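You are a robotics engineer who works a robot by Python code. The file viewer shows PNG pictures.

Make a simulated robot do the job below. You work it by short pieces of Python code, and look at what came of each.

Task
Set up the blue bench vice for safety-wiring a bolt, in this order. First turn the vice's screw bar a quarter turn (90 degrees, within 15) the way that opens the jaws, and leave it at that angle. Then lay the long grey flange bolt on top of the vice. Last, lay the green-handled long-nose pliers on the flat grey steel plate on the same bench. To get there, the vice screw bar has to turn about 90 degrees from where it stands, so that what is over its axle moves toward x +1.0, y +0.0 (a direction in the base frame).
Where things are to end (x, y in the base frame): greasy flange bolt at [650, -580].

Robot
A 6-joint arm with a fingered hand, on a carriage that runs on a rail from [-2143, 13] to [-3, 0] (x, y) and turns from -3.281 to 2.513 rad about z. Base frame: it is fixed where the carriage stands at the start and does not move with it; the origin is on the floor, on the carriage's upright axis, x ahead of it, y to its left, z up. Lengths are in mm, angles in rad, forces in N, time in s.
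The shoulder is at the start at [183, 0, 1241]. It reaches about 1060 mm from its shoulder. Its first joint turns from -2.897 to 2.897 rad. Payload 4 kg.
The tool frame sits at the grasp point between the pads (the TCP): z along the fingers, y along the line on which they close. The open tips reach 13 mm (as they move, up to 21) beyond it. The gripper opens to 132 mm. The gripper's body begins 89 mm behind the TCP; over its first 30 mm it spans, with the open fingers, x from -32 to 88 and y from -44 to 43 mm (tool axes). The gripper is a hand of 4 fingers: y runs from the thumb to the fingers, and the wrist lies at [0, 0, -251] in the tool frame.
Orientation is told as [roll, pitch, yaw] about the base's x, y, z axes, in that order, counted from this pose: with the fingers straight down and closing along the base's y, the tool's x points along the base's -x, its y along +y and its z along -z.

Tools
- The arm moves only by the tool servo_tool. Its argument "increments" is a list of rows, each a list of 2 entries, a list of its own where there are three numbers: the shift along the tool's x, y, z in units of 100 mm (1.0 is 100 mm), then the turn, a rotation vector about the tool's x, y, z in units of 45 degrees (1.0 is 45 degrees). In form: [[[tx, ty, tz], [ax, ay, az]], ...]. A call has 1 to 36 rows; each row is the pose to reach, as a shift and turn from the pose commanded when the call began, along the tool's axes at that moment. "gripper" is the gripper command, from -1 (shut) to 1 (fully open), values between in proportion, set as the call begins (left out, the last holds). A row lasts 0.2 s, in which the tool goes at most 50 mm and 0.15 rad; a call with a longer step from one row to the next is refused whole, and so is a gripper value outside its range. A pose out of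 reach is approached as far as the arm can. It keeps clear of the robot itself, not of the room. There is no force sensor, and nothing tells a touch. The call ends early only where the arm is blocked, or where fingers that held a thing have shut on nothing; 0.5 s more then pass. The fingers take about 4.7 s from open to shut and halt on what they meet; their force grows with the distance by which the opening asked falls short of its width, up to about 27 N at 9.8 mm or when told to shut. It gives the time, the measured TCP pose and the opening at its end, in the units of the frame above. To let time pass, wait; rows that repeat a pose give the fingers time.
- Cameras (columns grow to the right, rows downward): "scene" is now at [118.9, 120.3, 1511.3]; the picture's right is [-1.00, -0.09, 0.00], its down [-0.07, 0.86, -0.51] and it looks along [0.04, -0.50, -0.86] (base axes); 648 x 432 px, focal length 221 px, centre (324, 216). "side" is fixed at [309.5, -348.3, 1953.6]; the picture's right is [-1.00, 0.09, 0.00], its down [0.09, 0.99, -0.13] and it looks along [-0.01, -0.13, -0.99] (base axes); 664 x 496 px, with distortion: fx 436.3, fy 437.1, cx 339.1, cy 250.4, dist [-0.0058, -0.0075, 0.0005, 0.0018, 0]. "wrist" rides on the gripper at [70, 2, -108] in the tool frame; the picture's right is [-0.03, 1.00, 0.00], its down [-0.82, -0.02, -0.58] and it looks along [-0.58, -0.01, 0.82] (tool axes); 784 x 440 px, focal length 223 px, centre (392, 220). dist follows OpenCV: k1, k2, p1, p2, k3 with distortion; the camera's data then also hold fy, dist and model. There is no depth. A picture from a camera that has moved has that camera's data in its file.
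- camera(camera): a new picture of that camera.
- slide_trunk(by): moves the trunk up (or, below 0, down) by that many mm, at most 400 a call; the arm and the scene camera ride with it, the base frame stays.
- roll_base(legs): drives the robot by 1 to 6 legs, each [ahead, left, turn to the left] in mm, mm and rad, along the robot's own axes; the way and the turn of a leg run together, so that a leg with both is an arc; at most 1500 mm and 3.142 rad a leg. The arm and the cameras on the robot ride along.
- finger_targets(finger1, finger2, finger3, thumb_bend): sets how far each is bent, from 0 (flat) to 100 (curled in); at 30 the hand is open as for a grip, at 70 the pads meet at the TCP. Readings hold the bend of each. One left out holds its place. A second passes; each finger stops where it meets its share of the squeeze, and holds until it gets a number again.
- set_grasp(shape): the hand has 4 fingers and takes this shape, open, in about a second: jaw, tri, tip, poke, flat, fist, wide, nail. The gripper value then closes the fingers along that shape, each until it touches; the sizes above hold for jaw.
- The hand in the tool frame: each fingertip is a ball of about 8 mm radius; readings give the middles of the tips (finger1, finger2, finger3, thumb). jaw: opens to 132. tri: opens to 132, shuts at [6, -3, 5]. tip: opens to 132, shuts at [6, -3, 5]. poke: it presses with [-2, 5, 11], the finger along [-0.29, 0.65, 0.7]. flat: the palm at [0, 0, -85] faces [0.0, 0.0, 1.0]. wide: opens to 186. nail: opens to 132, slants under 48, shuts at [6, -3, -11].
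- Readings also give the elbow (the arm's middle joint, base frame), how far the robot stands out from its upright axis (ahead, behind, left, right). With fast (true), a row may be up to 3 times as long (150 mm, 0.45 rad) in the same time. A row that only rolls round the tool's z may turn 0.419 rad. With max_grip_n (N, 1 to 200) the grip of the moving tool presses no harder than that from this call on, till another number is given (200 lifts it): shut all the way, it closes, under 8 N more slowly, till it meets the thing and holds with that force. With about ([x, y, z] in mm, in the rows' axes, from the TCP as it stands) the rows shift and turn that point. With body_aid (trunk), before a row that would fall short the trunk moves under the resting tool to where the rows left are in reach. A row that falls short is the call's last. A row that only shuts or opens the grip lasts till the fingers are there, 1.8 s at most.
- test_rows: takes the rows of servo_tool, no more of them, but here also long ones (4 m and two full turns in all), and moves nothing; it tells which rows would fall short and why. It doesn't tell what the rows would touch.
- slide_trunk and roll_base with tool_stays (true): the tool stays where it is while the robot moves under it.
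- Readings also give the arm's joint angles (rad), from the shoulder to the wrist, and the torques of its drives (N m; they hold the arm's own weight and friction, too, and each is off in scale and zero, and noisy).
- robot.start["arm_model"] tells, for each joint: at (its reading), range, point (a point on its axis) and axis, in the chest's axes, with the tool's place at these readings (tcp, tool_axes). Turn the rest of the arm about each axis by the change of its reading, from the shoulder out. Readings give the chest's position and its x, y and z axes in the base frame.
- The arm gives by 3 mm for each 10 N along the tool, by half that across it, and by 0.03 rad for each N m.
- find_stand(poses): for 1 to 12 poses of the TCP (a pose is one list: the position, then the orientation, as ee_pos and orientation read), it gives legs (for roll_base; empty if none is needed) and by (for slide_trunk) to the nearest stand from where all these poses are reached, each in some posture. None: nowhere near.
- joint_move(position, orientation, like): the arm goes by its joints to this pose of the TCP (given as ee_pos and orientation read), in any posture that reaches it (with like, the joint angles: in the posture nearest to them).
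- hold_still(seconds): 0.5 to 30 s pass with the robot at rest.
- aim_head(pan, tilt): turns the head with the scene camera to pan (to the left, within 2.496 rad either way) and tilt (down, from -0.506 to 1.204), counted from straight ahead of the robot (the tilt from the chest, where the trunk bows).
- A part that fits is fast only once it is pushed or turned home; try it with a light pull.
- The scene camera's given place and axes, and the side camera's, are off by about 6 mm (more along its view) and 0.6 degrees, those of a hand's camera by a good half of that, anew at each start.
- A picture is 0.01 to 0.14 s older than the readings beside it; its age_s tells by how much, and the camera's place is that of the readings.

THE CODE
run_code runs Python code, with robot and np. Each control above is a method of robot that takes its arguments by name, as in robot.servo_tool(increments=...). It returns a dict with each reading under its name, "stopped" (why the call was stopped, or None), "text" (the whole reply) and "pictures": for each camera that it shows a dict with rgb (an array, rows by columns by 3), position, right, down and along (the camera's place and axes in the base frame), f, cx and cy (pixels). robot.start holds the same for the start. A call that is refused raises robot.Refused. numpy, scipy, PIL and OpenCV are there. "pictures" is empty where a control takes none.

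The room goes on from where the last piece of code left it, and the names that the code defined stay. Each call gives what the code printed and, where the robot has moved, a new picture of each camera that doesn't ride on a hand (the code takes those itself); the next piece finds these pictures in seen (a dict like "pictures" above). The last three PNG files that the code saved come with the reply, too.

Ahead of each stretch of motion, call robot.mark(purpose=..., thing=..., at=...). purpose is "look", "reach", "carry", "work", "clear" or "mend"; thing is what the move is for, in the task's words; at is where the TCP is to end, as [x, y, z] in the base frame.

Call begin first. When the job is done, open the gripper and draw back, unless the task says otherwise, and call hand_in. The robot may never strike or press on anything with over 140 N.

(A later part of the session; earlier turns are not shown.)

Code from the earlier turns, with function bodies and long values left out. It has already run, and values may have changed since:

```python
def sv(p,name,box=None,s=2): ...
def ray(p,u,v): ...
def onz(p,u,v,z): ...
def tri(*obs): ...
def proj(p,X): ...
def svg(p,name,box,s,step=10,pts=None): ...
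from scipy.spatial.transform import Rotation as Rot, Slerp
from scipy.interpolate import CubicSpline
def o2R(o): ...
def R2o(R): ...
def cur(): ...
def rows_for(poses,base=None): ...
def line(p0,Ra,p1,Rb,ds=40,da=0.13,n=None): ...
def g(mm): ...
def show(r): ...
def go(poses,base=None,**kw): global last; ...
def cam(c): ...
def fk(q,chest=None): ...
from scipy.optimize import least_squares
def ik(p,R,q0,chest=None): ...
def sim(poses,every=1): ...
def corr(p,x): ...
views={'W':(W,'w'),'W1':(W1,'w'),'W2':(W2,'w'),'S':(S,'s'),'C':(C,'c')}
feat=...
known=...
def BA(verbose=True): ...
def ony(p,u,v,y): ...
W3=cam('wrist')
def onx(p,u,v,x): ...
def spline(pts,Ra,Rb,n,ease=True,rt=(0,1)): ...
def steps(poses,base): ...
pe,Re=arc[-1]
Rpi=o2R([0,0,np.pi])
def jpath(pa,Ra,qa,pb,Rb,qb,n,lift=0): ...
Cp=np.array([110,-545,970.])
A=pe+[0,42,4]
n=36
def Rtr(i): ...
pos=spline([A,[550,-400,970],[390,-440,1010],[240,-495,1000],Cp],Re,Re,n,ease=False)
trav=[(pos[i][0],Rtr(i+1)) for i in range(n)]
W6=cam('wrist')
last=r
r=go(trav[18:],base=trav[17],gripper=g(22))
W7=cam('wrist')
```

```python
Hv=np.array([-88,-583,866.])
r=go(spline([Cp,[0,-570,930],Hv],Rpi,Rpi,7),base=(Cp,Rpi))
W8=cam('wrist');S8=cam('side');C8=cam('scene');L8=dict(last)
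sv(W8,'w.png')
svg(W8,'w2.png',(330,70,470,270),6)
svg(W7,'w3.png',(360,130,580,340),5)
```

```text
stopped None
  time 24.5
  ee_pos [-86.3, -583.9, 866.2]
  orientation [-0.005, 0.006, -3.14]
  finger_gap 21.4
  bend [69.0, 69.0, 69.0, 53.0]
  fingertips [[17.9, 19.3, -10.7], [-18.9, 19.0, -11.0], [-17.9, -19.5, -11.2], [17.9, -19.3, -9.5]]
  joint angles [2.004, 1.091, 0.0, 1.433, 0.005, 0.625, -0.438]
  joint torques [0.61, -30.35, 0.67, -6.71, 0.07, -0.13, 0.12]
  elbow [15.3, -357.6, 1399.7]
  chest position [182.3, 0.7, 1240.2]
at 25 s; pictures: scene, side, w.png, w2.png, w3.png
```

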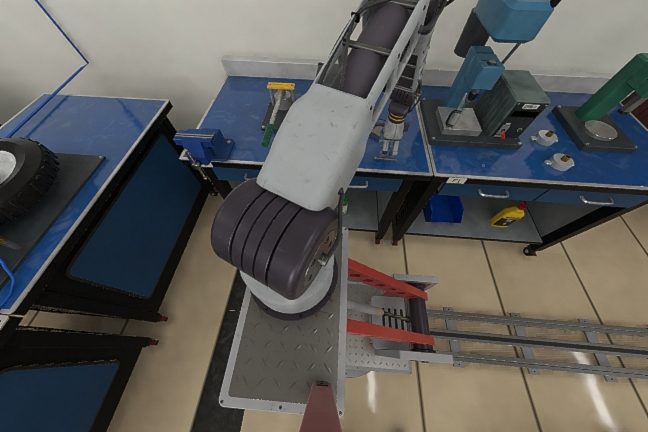

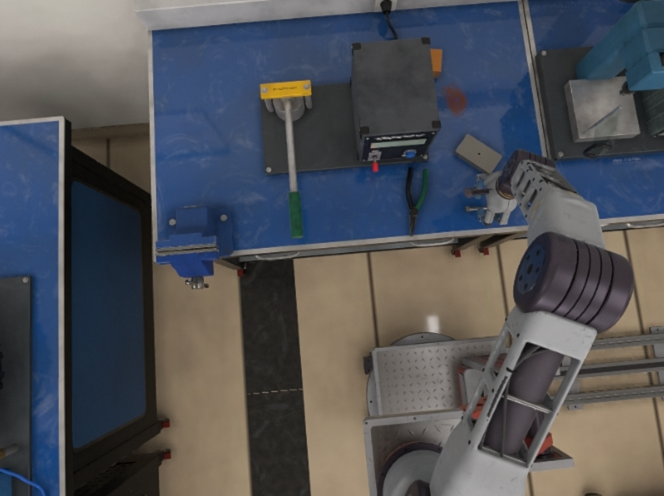

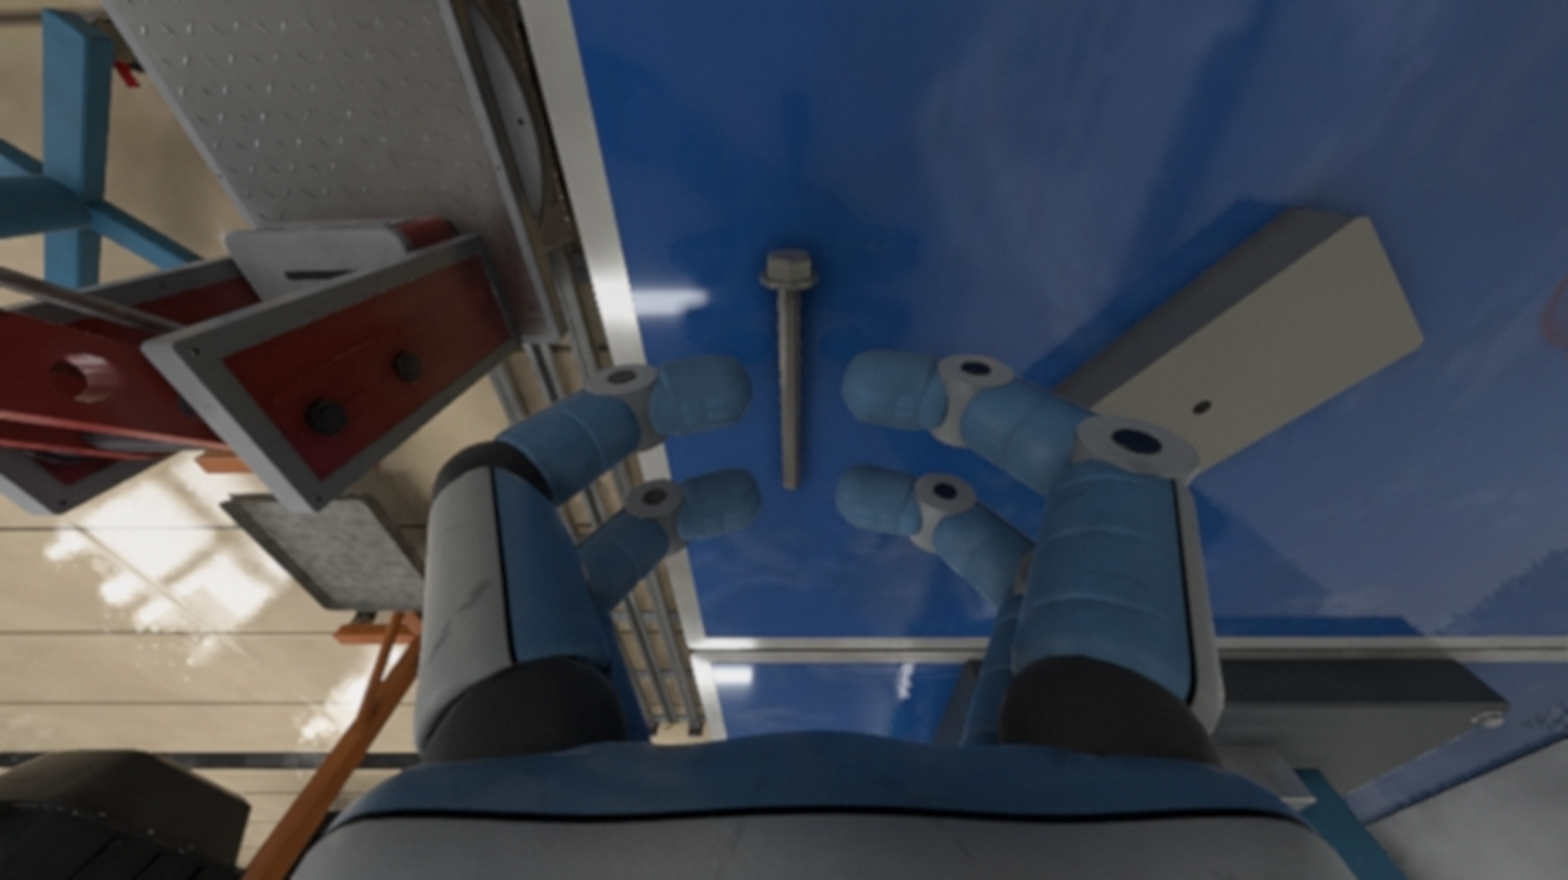

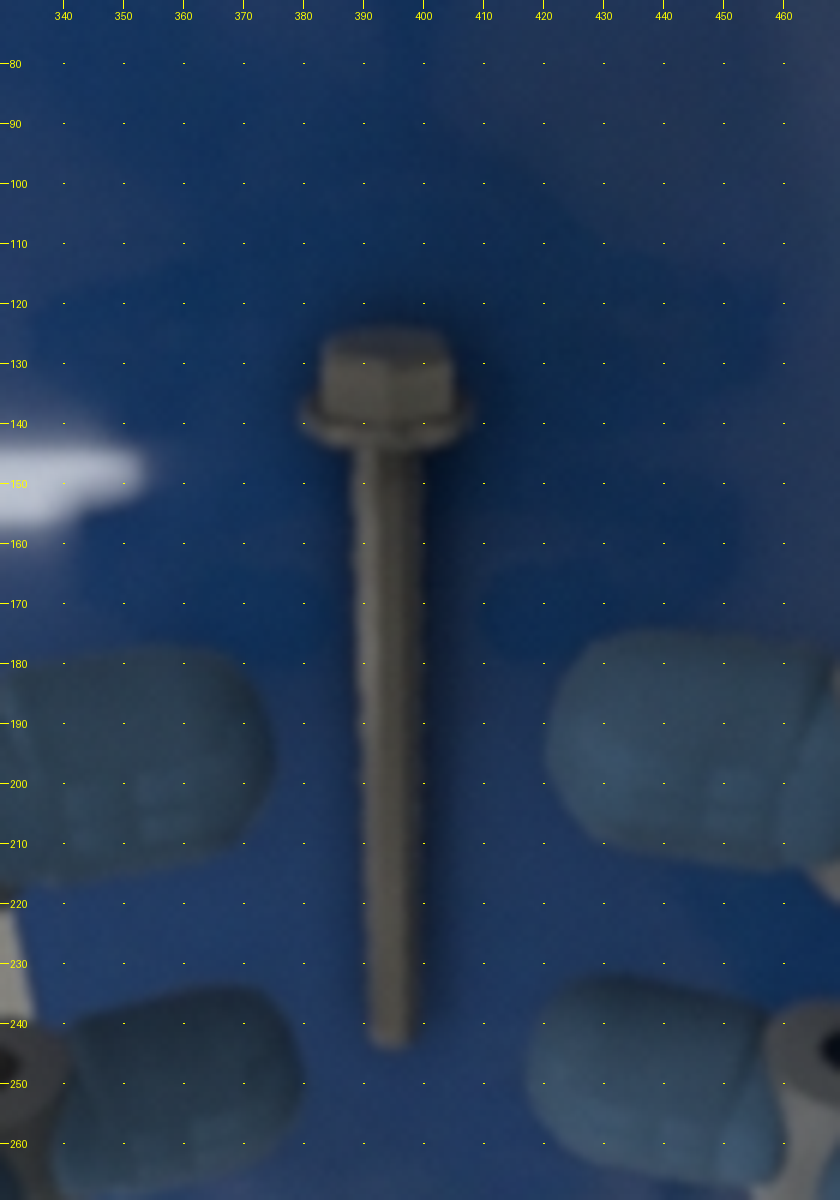

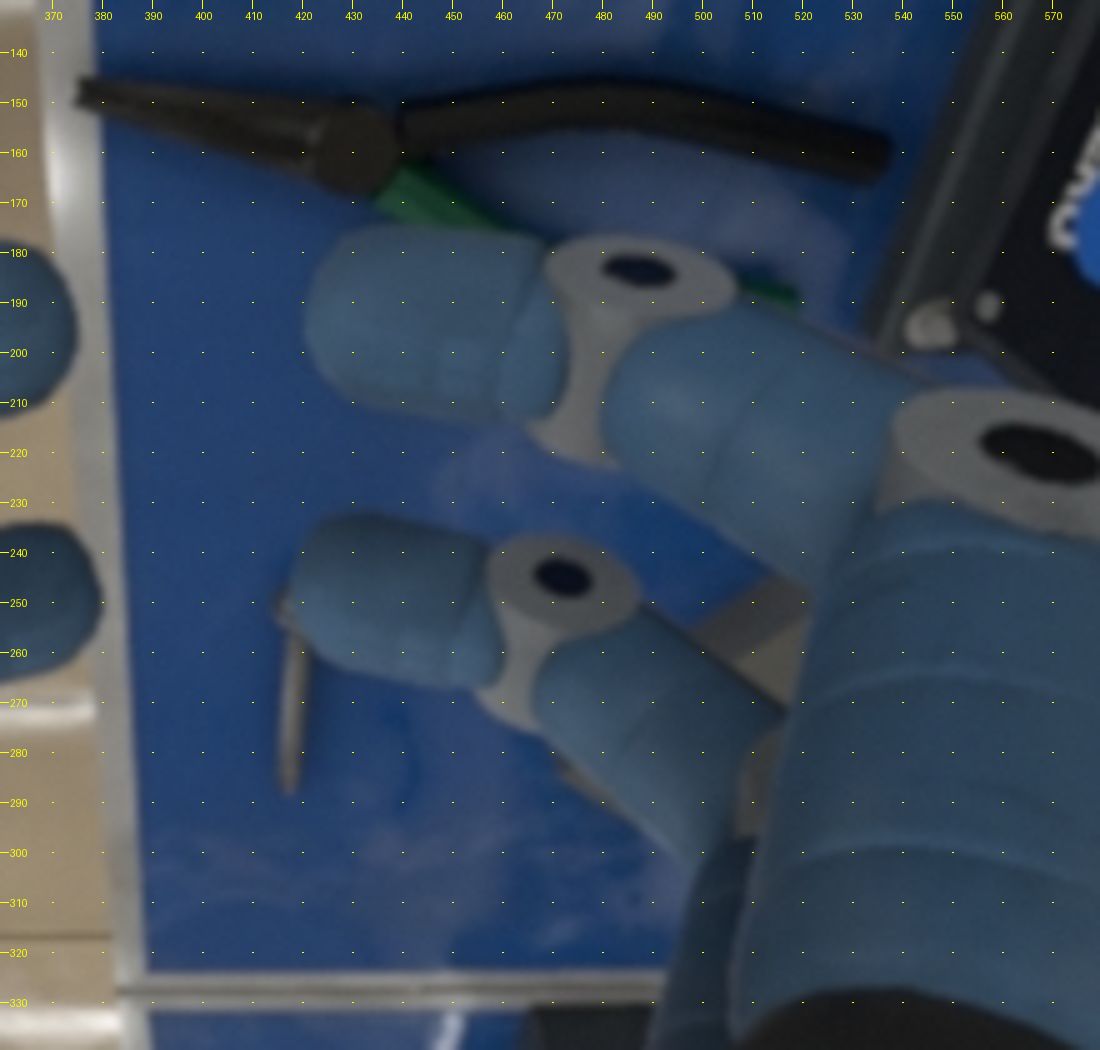

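```python
views.update({'W7':(W7,'w'),'W8':(W8,'w'),'W3':(W3,'w'),'W6':(W6,'w')})
feat['hole']['W8']=(600.6,203.2)
feat['db2']['W7']=(546,195.3)
feat['ptip']['W7']=(375.5,148.3)
feat['bb']['C']=(228.3,141.2)
feat['bb']['W3']=(416.3,109.5)
feat['bar-']['W3']=(397.2,154)
feat['db']['W6']=(494.3,150.3)
feat['btip']={'W8':(394.3,242),'W7':(417.2,286.3),'S':(501.8,206.3),'C':(396.4,159.6)}
feat['flange']={'W8':(393.8,138.3),'S':(468.7,208.7)}
feat['pl1']={'W8':(683,108),'S':(467.3,132.8),'C':(378.7,124.5)}
feat['pl1']={'W8':(683,108),'S':(454.7,150.7),'C':(370.7,131)}
feat['pl2']={'W8':(712,170),'S':(467.3,132.8),'C':(378.7,124.5)}
feat['pivot']={'W7':(431,160),'S':(413.3,211.2),'C':(341,155.7)}
feat['hend']={'W7':(536.5,162),'S':(410.3,166.5)}
p8=np.array(L8['ee_pos']);R8=o2R(L8['orientation'])
for t,uv in zip(L8['fingertips'],[(437,193.5),(431,247.5),(366,249),(359,195)]): known.append(('W8',p8+R8@np.array(t),uv))
cal,cs,X=BA()
W8c=cs['W8']
print('plate bottom corner',[ (z,proj(W8c,[*X['pl1'][:2],z]).round(1)) for z in (818,820,822,824,826)])
print('head end',onz(W8c,393.8,127,X['flange'][2]))
print('flange d',np.linalg.norm(onz(W8c,379.3,139,X['flange'][2])-onz(W8c,408.3,138,X['flange'][2])),'shank',np.linalg.norm(onz(W8c,388,150,X['flange'][2])-onz(W8c,400,150,X['flange'][2])))
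print('bench edge',ony(cs['W2'],441.5,80,-512),ony(cs['W3'],470,80,-512))
svg(W8,'w.png',(510,80,730,260),5)
```

```text
27.58276504610701 [[-2.6763 -1.0286 -1.6289 -0.0049 -0.0018 -0.0019]
 [ 2.5597 -0.6849 -3.1778  0.0047 -0.0013 -0.0018]
 [ 4.9957  0.6037 -5.5251  0.0001  0.0092  0.0065]]
bar+ [ 731.9 -449.4  867. ] {'W': [-0.0, -0.5], 'S': [-0.2, -0.7], 'W2': [-0.2, 0.2], 'W1': [0.2, -0.1]}
bar- [ 579.4 -447.9  867.2] {'W': [-0.0, 0.2], 'S': [-0.0, -0.1], 'W2': [-0.3, -0.7], 'W3': [0.2, 0.3]}
bb [ 587.5 -615.8  842.9] {'W': [0.3, -0.0], 'S': [0.0, -0.3], 'W1': [-0.2, 0.3], 'W2': [-0.0, -0.1], 'C': [-0.2, 0.1], 'W3': [0.1, -0.1]}
db [ 462.4 -735.7  837.4] {'W': [-0.1, 0.2], 'W1': [-0.2, 0.2], 'S': [0.2, 0.0], 'W6': [0.4, 0.7]}
jaw+ [ 726.1 -523.7  946.7] {'W': [0.1, -0.1], 'S': [-0.7, 0.4], 'W1': [-0.2, -0.5]}
jaw- [ 583.1 -523.   945.4] {'W': [-0.0, 0.3], 'S': [-0.0, 0.1], 'W1': [0.1, -0.2]}
rust [ 583.7 -528.4  835.7] {'W': [0.2, 0.3], 'S': [0.2, -0.3], 'W1': [0.1, -0.1]}
yb [ 444.8 -907.2  938.2] {'W': [-0.0, -0.1], 'S': [-0.2, 0.0]}
corner [  769.8 -1183.5   819.5] {'W': [-0.1, 0.1], 'S': [-0.1, 0.1], 'W1': [0.2, -0.3]}
hole [ -99.2 -727.4  839.5] {'C': [0.1, 0.3], 'S': [-0.0, 0.1], 'W8': [0.0, 0.0]}
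db2 [  42.5 -732.6  836.7] {'C': [0.2, -0.3], 'S': [0.2, 0.1], 'W7': [0.0, -0.1]}
ptip [ 103.  -525.7  829.7] {'C': [-0.1, 0.1], 'S': [0.1, -0.3], 'W7': [-0.1, -0.0]}
btip [-145.8 -581.2  824.6] {'W8': [0.4, -0.1], 'W7': [-0.7, 0.4], 'S': [-0.3, 0.3], 'C': [0.0, 0.3]}
flange [ -53.6 -582.1  832.2] {'W8': [-0.0, 0.1], 'S': [-0.9, -0.0]}
pl1 [ -38.6 -740.6  839.9] {'W8': [-0.0, -0.1], 'S': [0.6, -0.1], 'C': [-0.1, -0.3]}
pl2 [ -76.3 -787.9  837.9] {'W8': [0.0, 0.1], 'S': [-0.5, -0.0], 'C': [-0.4, 0.2]}
pivot [  87.1 -589.4  826.2] {'W7': [-0.1, -0.4], 'S': [0.7, 0.0], 'C': [0.8, -0.6]}
hend [  83.1 -710.3  830.6] {'W7': [0.1, -0.1], 'S': [0.3, 0.1]}
[[-1.2, 1.1], [0.0, -0.1], [0.8, 1.2], [0.2, 1.0], [0.0, 0.2], [0.3, 0.4], [0.2, 0.2], [0.2, 0.0], [-0.6, -0.8], [-0.7, 0.1], [-0.3, -1.4], [0.8, -1.9]]
plate bottom corner [(818, array([646. , 102.1])), (820, array([649. , 102.6])), (822, array([652. , 103.1])), (824, array([655.2, 103.5])), (826, array([658.4, 104.1]))]
head end [ -46.88146447 -582.20939927  832.21974548]
flange d 18.223503566542806 shank 7.762099252302002
bench edge [ 555.20756121 -512.          817.06399663] [ 552.96142385 -512.          817.67898509]
at 25 s; pictures: w.png
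```

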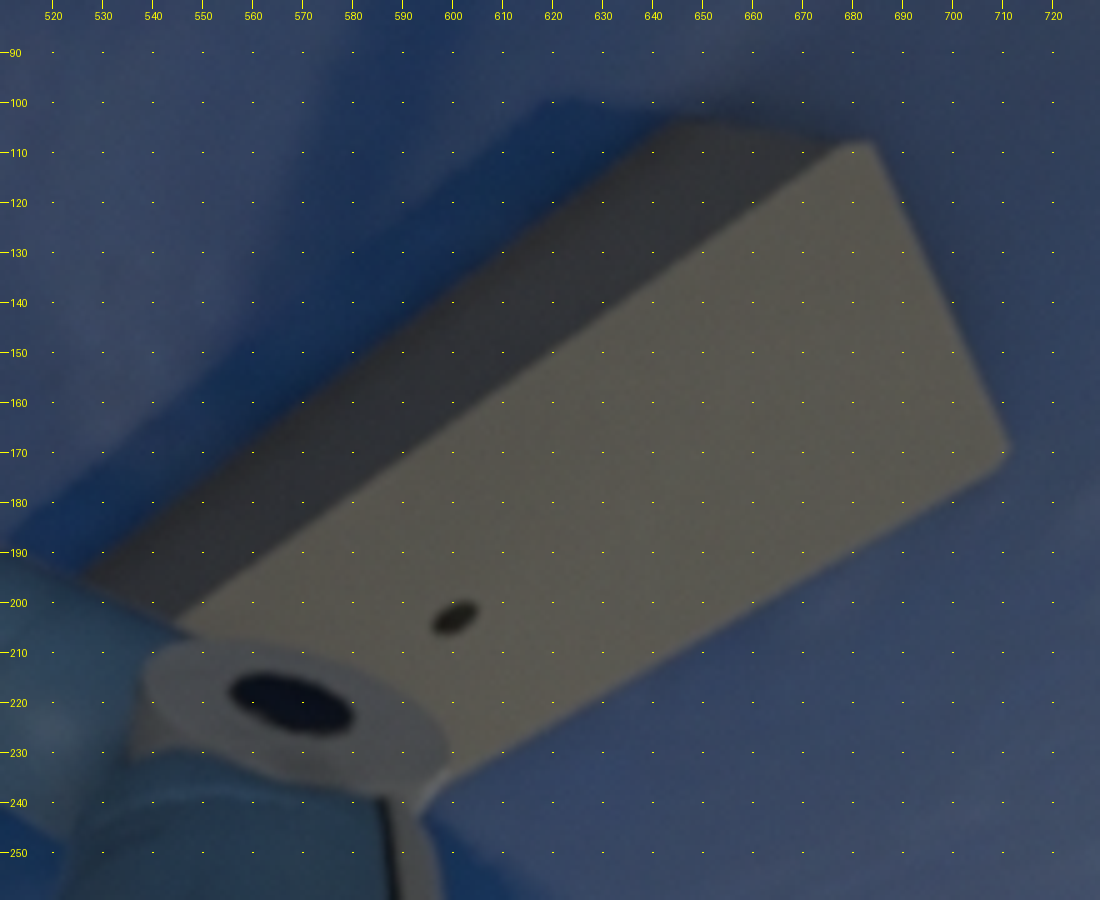

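```python
pB=np.array([-87.5,-581.7,816.])
p,R=cur()
r=go([(np.array([-87,-582,845.]),Rpi),(pB+[0,0,13],Rpi),(pB+[0,0,5],Rpi),(pB,Rpi)],base=(p,o2R([-0.003,0.003,np.pi])),gripper=g(18))
W9=cam('wrist');svg(W9,'w.png',(300,110,500,320),5)
```

```text
stopped None
  time 25.7
  ee_pos [-87.3, -583.8, 816.5]
  orientation [0.006, -0.003, -3.14]
  finger_gap 18.2
  bend [70.0, 70.0, 70.0, 54.0]
  fingertips [[17.6, 16.6, -11.2], [-18.3, 17.4, -11.3], [-18.0, -16.9, -12.0], [18.1, -17.4, -11.4]]
  joint angles [2.005, 1.182, 0.0, 1.398, -0.002, 0.555, -0.435]
  joint torques [1.33, -28.86, 0.21, -7.39, 0.14, -0.24, 0.02]
  elbow [12.1, -371.5, 1366.4]
  chest position [182.3, 0.7, 1240.3]
at 26 s; pictures: scene, side, w.png
```

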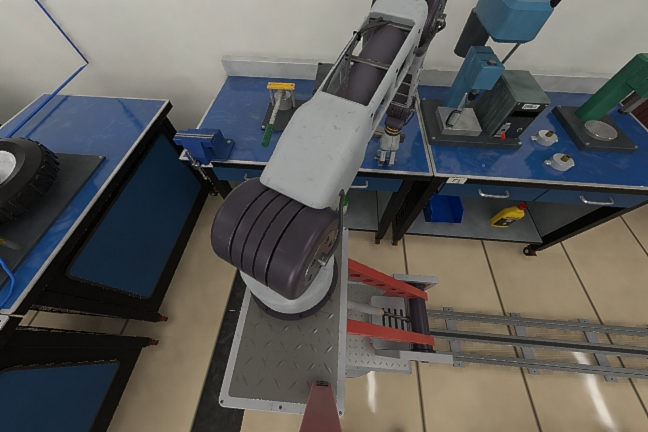

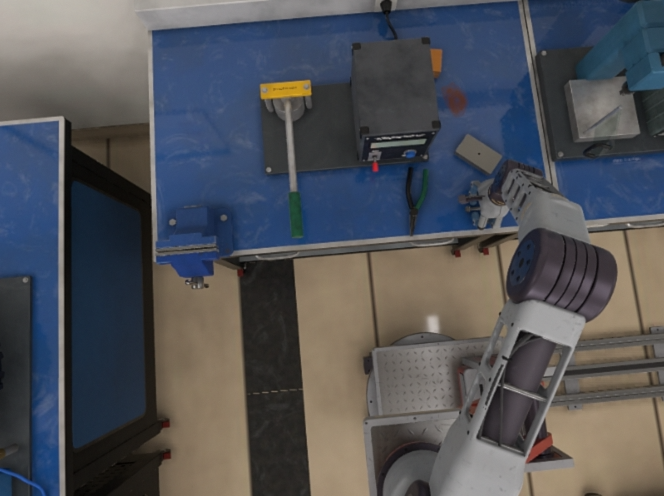

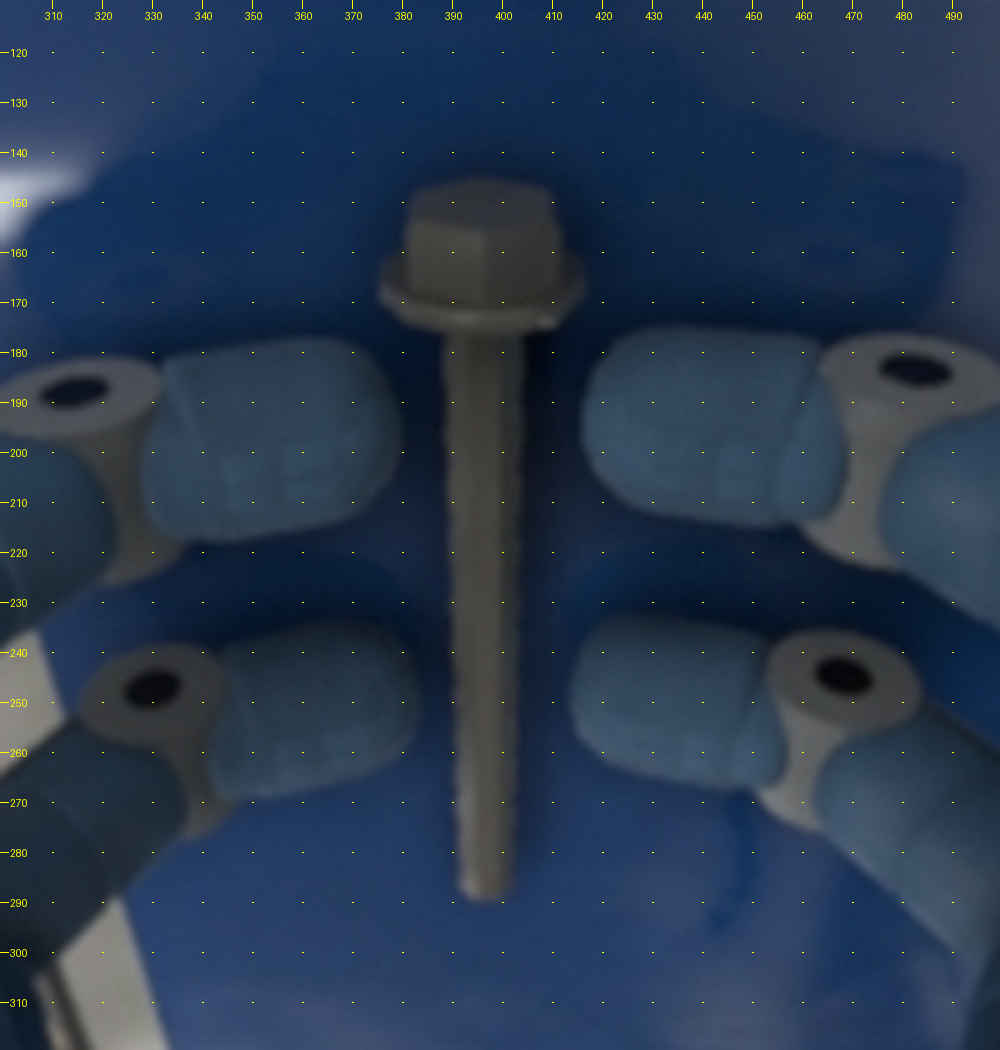

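```python
views['W9']=(W9,'w');L9=dict(last)
feat['btip']['W9']=(396.5,286);feat['flange']['W9']=(396,166.7)
p9,R9=cur()
for t,uv in zip(L9['fingertips'],[(432.5,193.5),(427.5,248.5),(369.5,249.5),(363.5,195.5)]): known.append(('W9',p9+R9@np.array(t),uv))
cal,cs,X=BA(False)
print(cal.round(4),X['btip'],X['flange'],X['hole'])
for k in ('btip','flange'): print(k,R9.T@(X[k]-p9))
for c_,a,b in ((cs['W8'],(379.3,139),(408.3,138)),(cs['W9'],(375.2,167.5),(417,166))):
    print([round(np.linalg.norm(onz(c_,*a,z)-onz(c_,*b,z)),2) for z in (825,828,831)])
print([robot.camera(camera='wrist').get('joint torques') for i in range(4)])
```

```text
[[-2.817  -1.6169 -1.3831 -0.0054 -0.0012 -0.0017]
 [ 2.3008 -0.8011 -2.8218  0.0046 -0.001  -0.0022]
 [ 4.7596  0.7489 -5.6376  0.      0.0094  0.0064]] [-146.45510878 -581.83498162  823.44329831] [ -53.74732796 -582.44983259  831.48813135] [ -99.15607553 -727.65334022  839.36671865]
btip [-59.17246784  -2.01859776  -6.77804513]
flange [ 33.50966452  -1.20617277 -15.09623682]
[np.float64(19.1), np.float64(18.72), np.float64(18.34)]
[np.float64(19.65), np.float64(19.06), np.float64(18.47)]
[None, None, None, None]
at 26 s; pictures: none, as the robot has not moved
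```

```python
r=robot.servo_tool(increments=[[[0,-.008,.015],[0,0,0]]]*3,gripper=-1,max_grip_n=5);last=r;show(r)
W10=cam('wrist');svg(W10,'w.png',(300,110,500,320),5)
```

```text
stopped None
  time 26.7
  ee_pos [-89.0, -582.0, 816.4]
  orientation [0.006, -0.005, -3.14]
  finger_gap 6.0
  bend [74.0, 74.0, 74.0, 58.0]
  fingertips [[17.5, 10.6, -12.1], [-18.2, 10.6, -11.3], [-17.9, -9.9, -11.0], [18.3, -11.2, -11.6]]
  joint angles [2.007, 1.182, 0.0, 1.4, -0.003, 0.553, -0.435]
  joint torques [0.9, -27.64, -0.29, -5.74, 0.19, 0.03, 0.09]
  elbow [9.6, -367.2, 1364.1]
  chest position [182.3, 0.7, 1240.2]
at 27 s; pictures: scene, side, w.png
```

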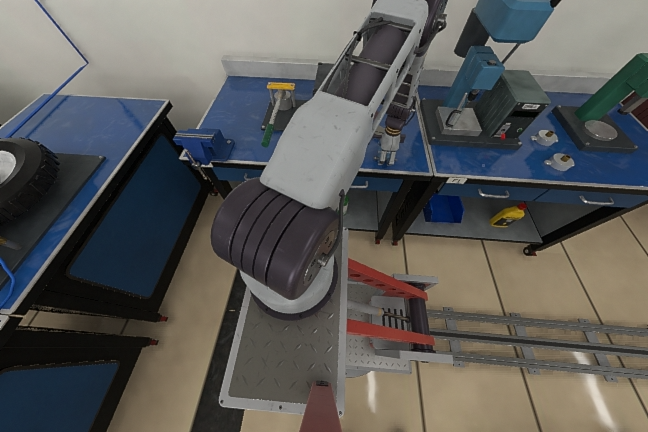

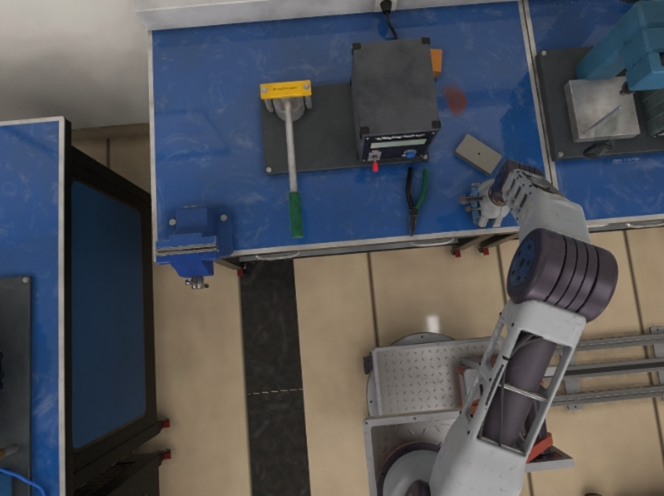

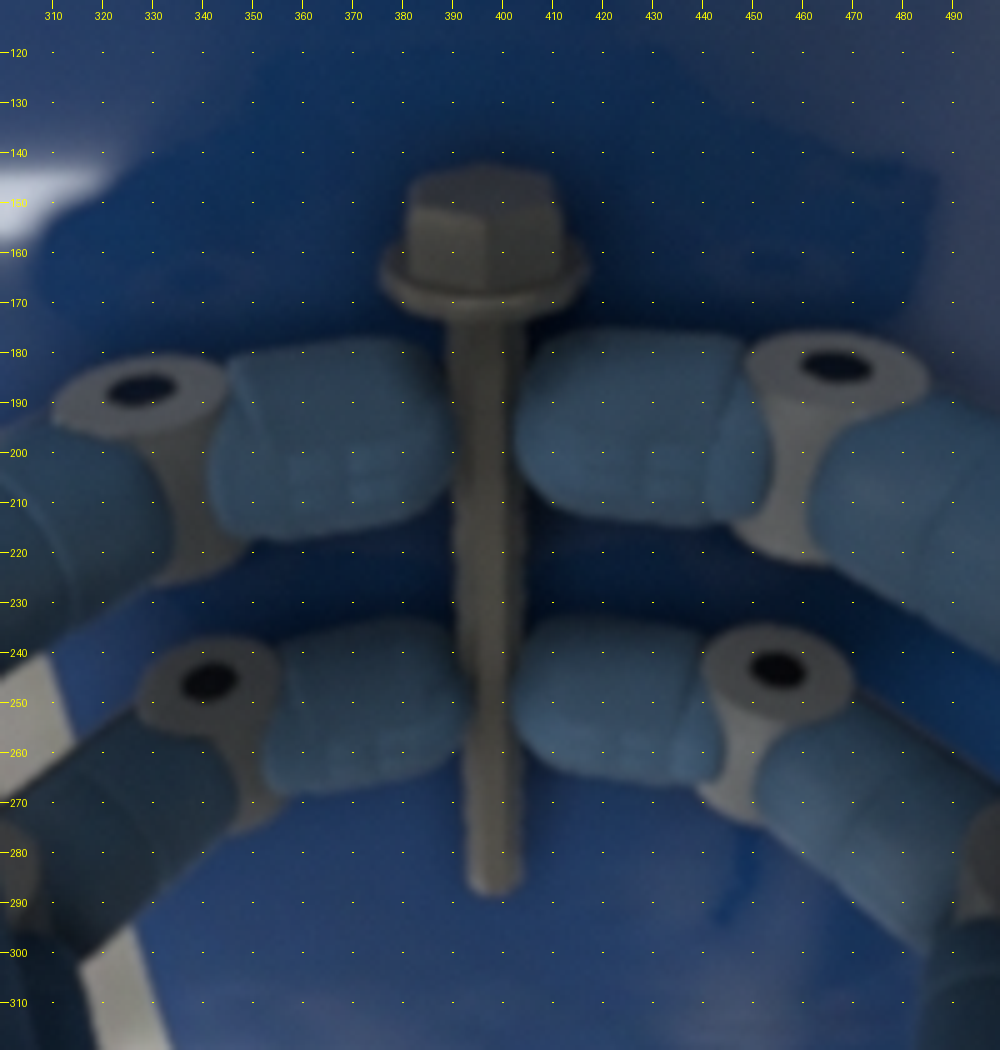

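```python
robot.mark(purpose='carry',thing='long grey flange bolt',at=[652,-543,943])
r=robot.servo_tool(increments=[[[0,0,-.08*i],[0,0,0]] for i in range(1,6)]);last=r;show(r)
W11=cam('wrist');svg(W11,'w.png',(300,110,500,320),5)
```

```text
stopped None
  time 28.2
  ee_pos [-89.1, -582.4, 853.8]
  orientation [0.006, -0.003, -3.14]
  finger_gap 6.3
  bend [74.0, 74.0, 74.0, 58.0]
  fingertips [[17.3, 9.5, -12.0], [-18.0, 8.8, -11.8], [-17.9, -9.9, -12.0], [18.3, -11.2, -11.6]]
  joint angles [2.007, 1.108, 0.0, 1.438, -0.003, 0.588, -0.435]
  joint torques [2.17, -29.9, 0.13, -6.04, 0.21, -0.06, -0.14]
  elbow [14.9, -362.1, 1396.4]
  chest position [182.3, 0.7, 1240.2]
at 28 s; pictures: scene, side, w.png
```

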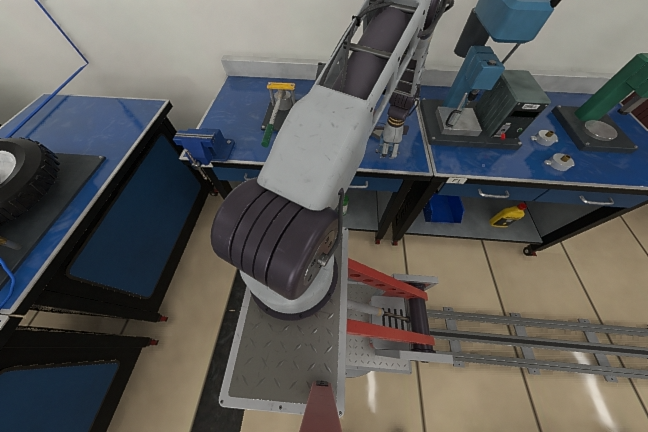

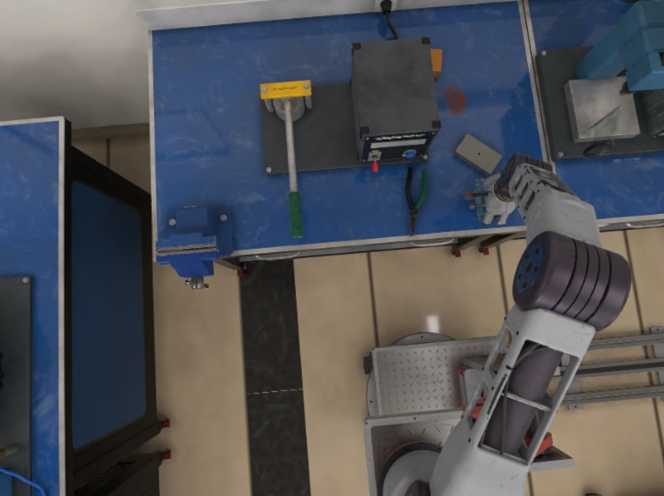

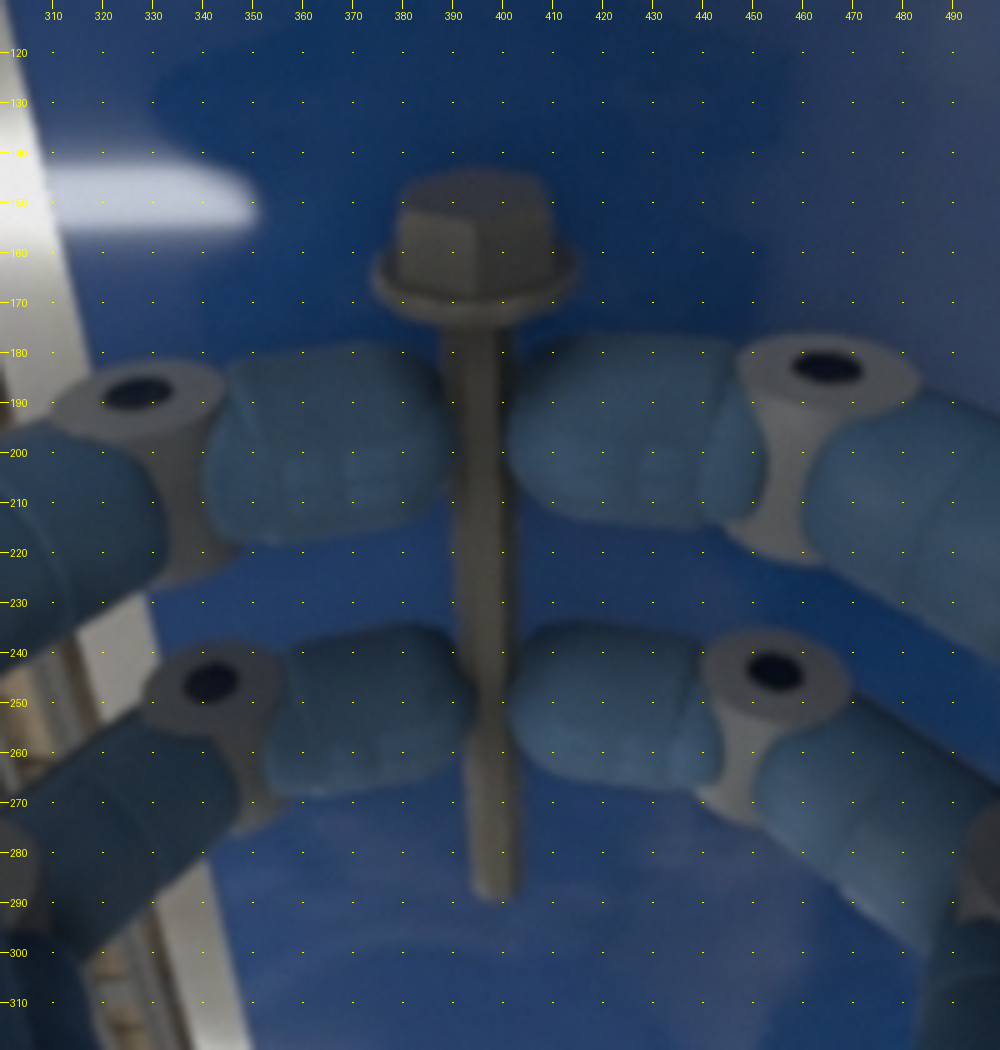

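```python
def spline2(pts,Ra,Rb,n,ramp=3):
    pts=np.array(pts,float);d=np.r_[0,np.cumsum(np.linalg.norm(np.diff(pts,axis=0),axis=1))];d/=d[-1]
    c=CubicSpline(d,pts,bc_type='natural');sl=Slerp([0,1],Rot.from_matrix([Ra,Rb]))
    i=np.arange(n);w=np.minimum(1,np.minimum(i+1,n-i)/(ramp+1));T=np.cumsum(w)/w.sum()
    return [(c(t),sl(min(t,1.)).as_matrix()) for t in T]
p,R=cur()
Hv2=np.array([651,-543,972.])
car=spline2([p,[-30,-578,930],[170,-570,995],[400,-565,1012],[580,-552,998],Hv2],Rpi,Rpi,25)
print(steps(car,(p,Rpi)))
r=go(car,base=(p,o2R([0.003,-0.002,np.pi])))
W12=cam('wrist');L12=dict(last);svg(W12,'w.png',(270,60,530,320),5)
S12=cam('side');svg(S12,'s.png',(125,180,255,310),8)
```

```text
[np.float64(37.89256360732656), 0]
  stopped None
  time 33.7
  ee_pos [652.1, -542.1, 971.4]
  orientation [-0.002, 0.001, -3.141]
  finger_gap 5.9
  bend [74.0, 74.0, 74.0, 58.0]
  fingertips [[17.3, 9.5, -12.0], [-18.2, 8.7, -11.3], [-17.9, -9.9, -12.0], [18.3, -11.2, -11.6]]
  joint angles [0.859, 1.063, 0.0, 1.141, 0.002, 0.939, 0.71]
  joint torques [1.54, -31.2, 0.33, -9.15, 0.21, -0.15, 0.02]
  elbow [440.0, -296.6, 1413.2]
  chest position [182.3, 0.7, 1240.3]
at 34 s; pictures: scene, side, w.png, s.png
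```

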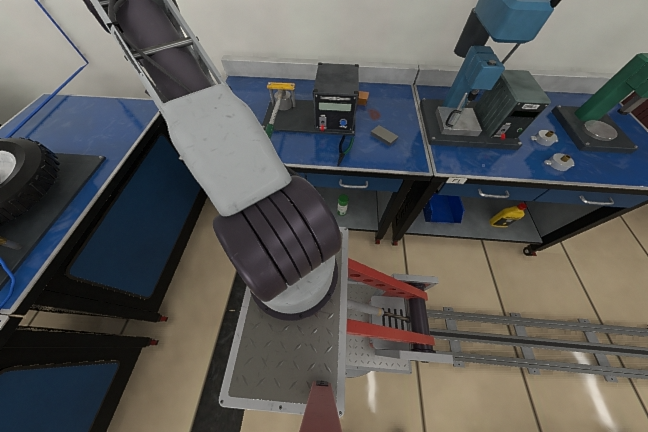

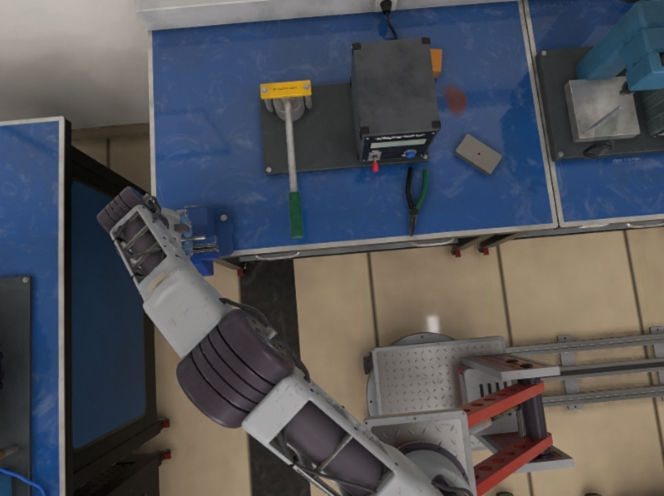

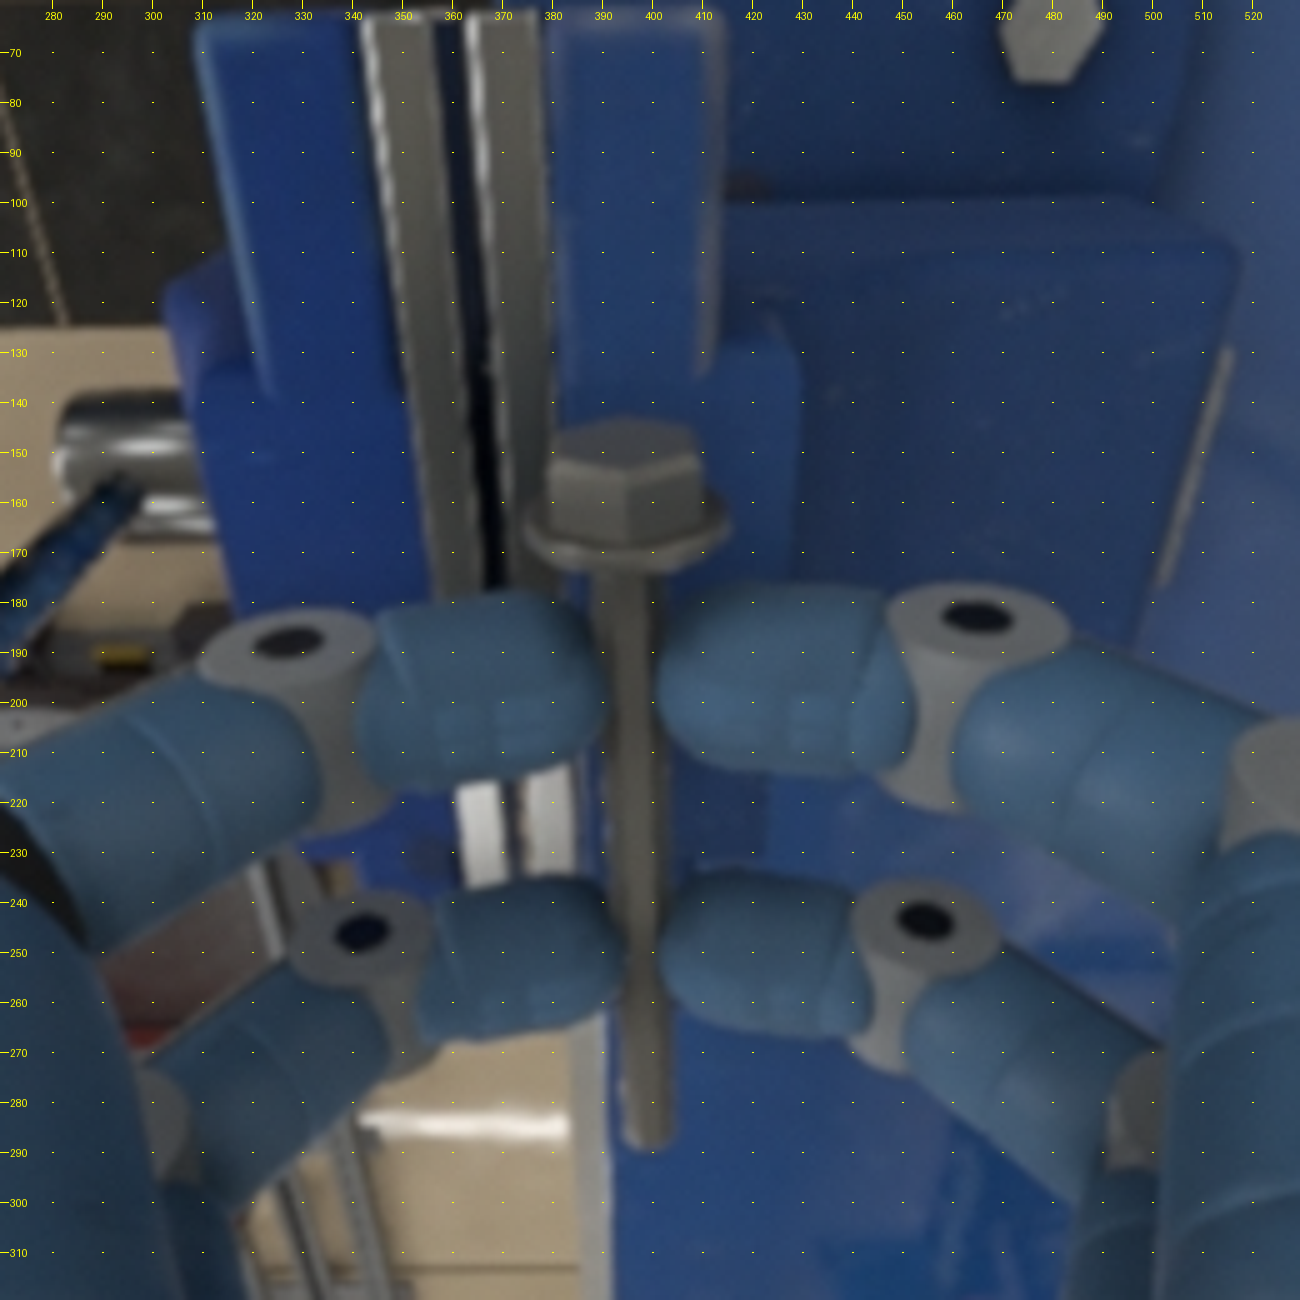

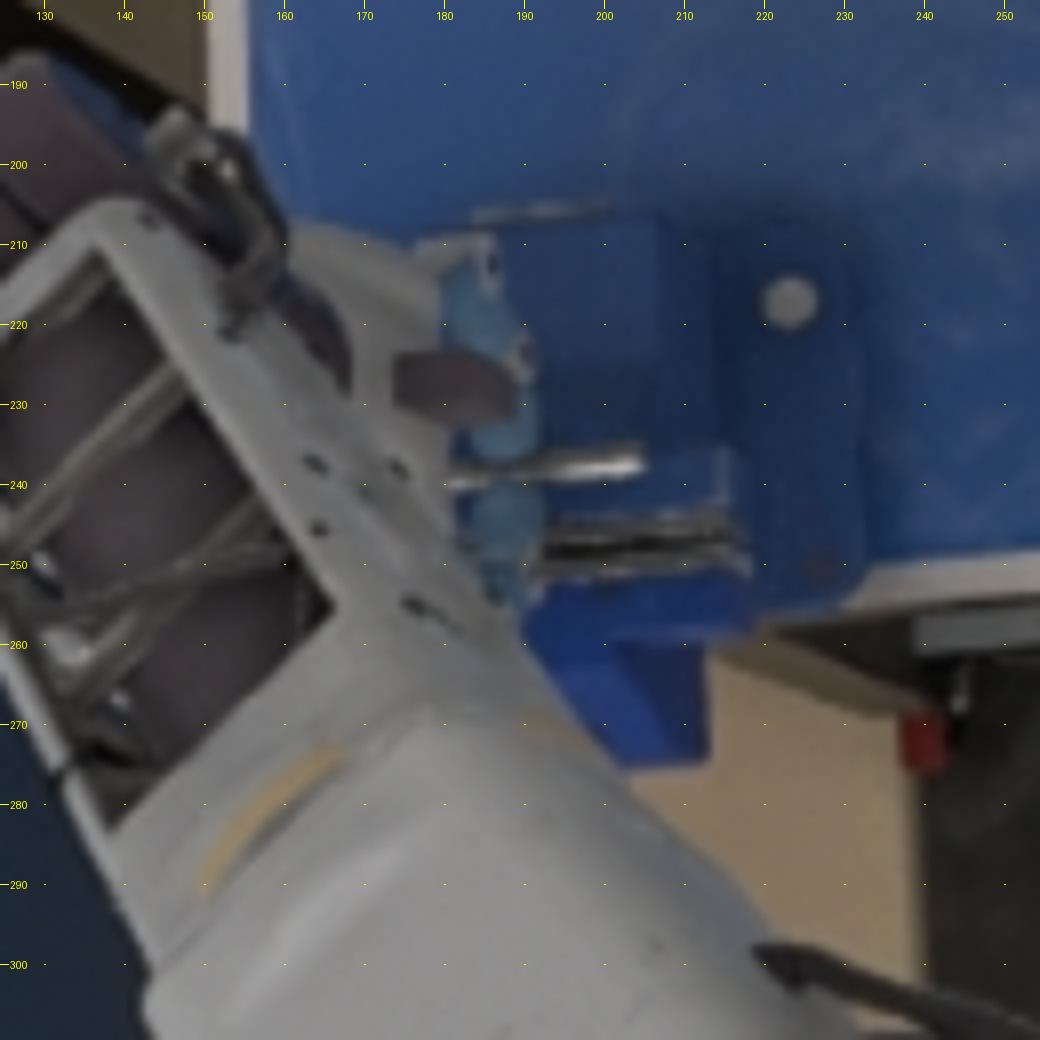

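```python
W12c=corr(W12,cal[0]);p,R=cur()
for n_,uv in [('rear corner',(414,62)),('front corner',(308.5,63.5)),('step corner',(429.5,131)),('step edge',(427,174)),('flat edge',(408.5,130)),('pad edge',(378,100)),('gap',(362,100))]: print(n_,onz(W12c,*uv,946).round(1))
print(tri((W12c,414,62),(cs['W'],345.5,269.7),(cs['S'],155.3,240.7)),tri((W12c,308.5,63.5),(cs['W6'],319,125.5)),tri((W12c,429,130),(cs['W'],337.7,258.5),(cs['S'],168.7,234.7)))
print('flange',onz(W12c,395,164,p[2]+14),'tip',onz(W12c,399,286,p[2]+7.5))
```

```text
rear corner [ 723.5 -551.3  946. ]
front corner [ 724.  -499.7  946. ]
step corner [ 691.1 -561.3  946. ]
step edge [ 664.8 -561.7  946. ]
flat edge [ 691.9 -549.3  946. ]
pad edge [ 707.4 -532.8  946. ]
gap [ 707.6 -524.3  946. ]
(array([ 723.5, -550.4,  947.9]), [0.8, 0.9, 1.7]) (array([ 724.1, -499.5,  945.5]), [0.1, 0.1]) (array([ 691.7, -561.3,  946.5]), [0.5, 1.5, 1.0])
flange [ 687.32526973 -541.18640099  985.4       ] tip [ 595.75768339 -542.69354218  978.9       ]
at 34 s; pictures: none, as the robot has not moved
```

```python
pP=np.array([650.5,-543.3,941.3])
r=go([(pP+[0,0,h],Rpi) for h in (21,12,6,2,0)],base=(p,Rpi))
W13=cam('wrist');svg(W13,'w0.png',(290,60,510,320),4)
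```

```text
stopped None
  time 35.1
  ee_pos [649.8, -543.7, 941.9]
  orientation [-0.002, 0.001, -3.141]
  finger_gap 5.9
  bend [74.0, 74.0, 74.0, 58.0]
  fingertips [[17.3, 9.5, -12.0], [-18.2, 8.7, -11.3], [-17.9, -9.9, -12.0], [18.3, -11.2, -11.6]]
  joint angles [0.86, 1.105, 0.0, 1.14, 0.002, 0.897, 0.707]
  joint torques [1.54, -32.53, 0.11, -8.25, 0.13, -0.21, 0.03]
  elbow [441.6, -301.4, 1394.6]
  chest position [182.3, 0.7, 1240.2]
at 35 s; pictures: scene, side, w0.png
```

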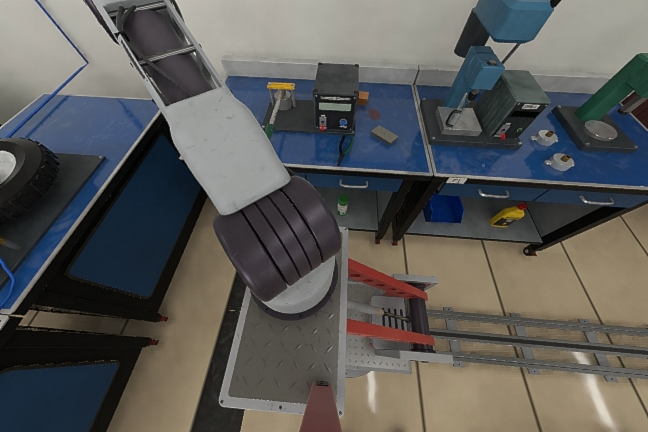

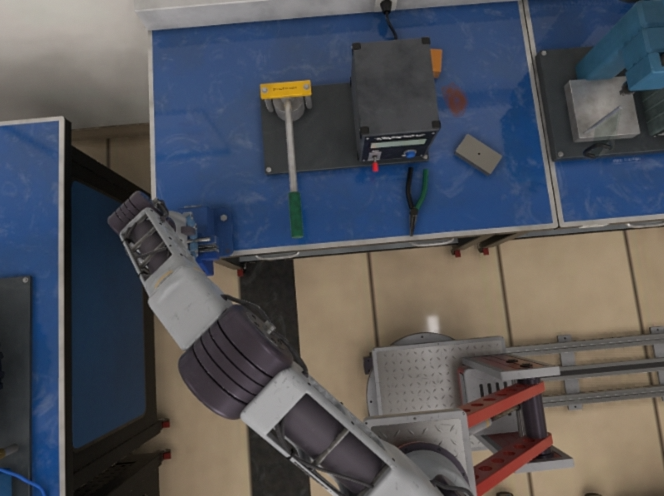

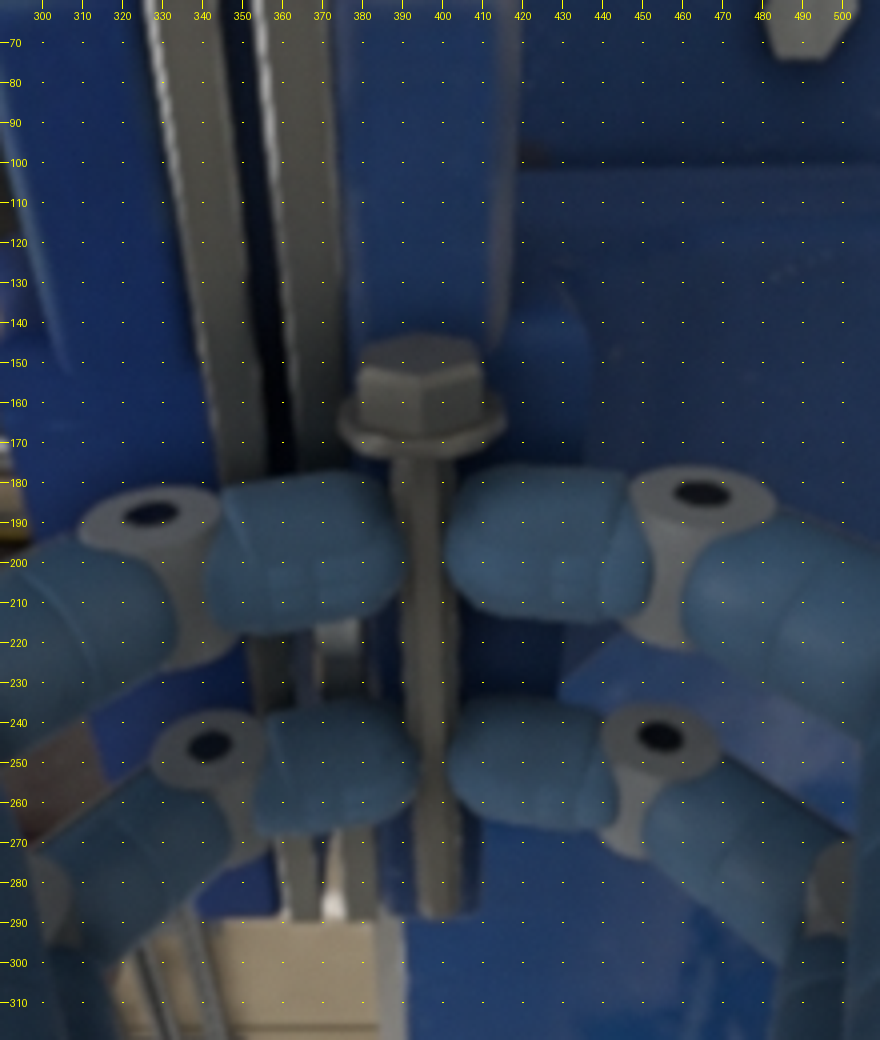

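```python
W13c=corr(W13,cal[0])
from scipy.ndimage import map_coordinates, gaussian_filter
def ortho(c,z,xs,ys,d=(0,0)):
    XX,YY=np.meshgrid(xs+d[0],ys+d[1],indexing='ij');V=np.stack([XX,YY,np.full_like(XX,z)],-1)-c['position']
    u=c['cx']+c['f']*(V@c['right'])/(V@c['along']);v=c['cy']+c['f']*(V@c['down'])/(V@c['along'])
    return np.stack([map_coordinates(c['rgb'][...,k].astype(float),[v,u],order=1) for k in range(3)],-1)
xs=np.arange(696,722,.4);ys=np.arange(-553,-497,.3)
def f(x):
    a=ortho(W12c,x[0],xs,ys);b=ortho(W13c,x[0],xs,ys,(0,x[1]))
    return (gaussian_filter(a/a.mean()-b/b.mean(),(1,1,0))).ravel()
for z0 in (943,946,949): s=least_squares(f,[z0,0.01],diff_step=None);print(s.x,s.cost)
print(onz(W13c,373,289.3,946),onz(W13c,373,289.3,944),W12c['position'],W13c['position'])
svg(W13,'w0.png',(260,0,520,180),4)
```

```text
[945.74530091  -0.81449253] 106.95011045709172
[946.24337416  -0.83812539] 106.96956930784313
[946.25414282  -0.83856316] 106.97020699011894
[ 585.95161808 -524.91237237  946.        ] [ 583.32608461 -524.57450484  944.        ] [ 723.98328542 -540.93316297 1079.10121338] [ 722.88303654 -542.53343107 1050.3075018 ]
at 35 s; pictures: w0.png
```

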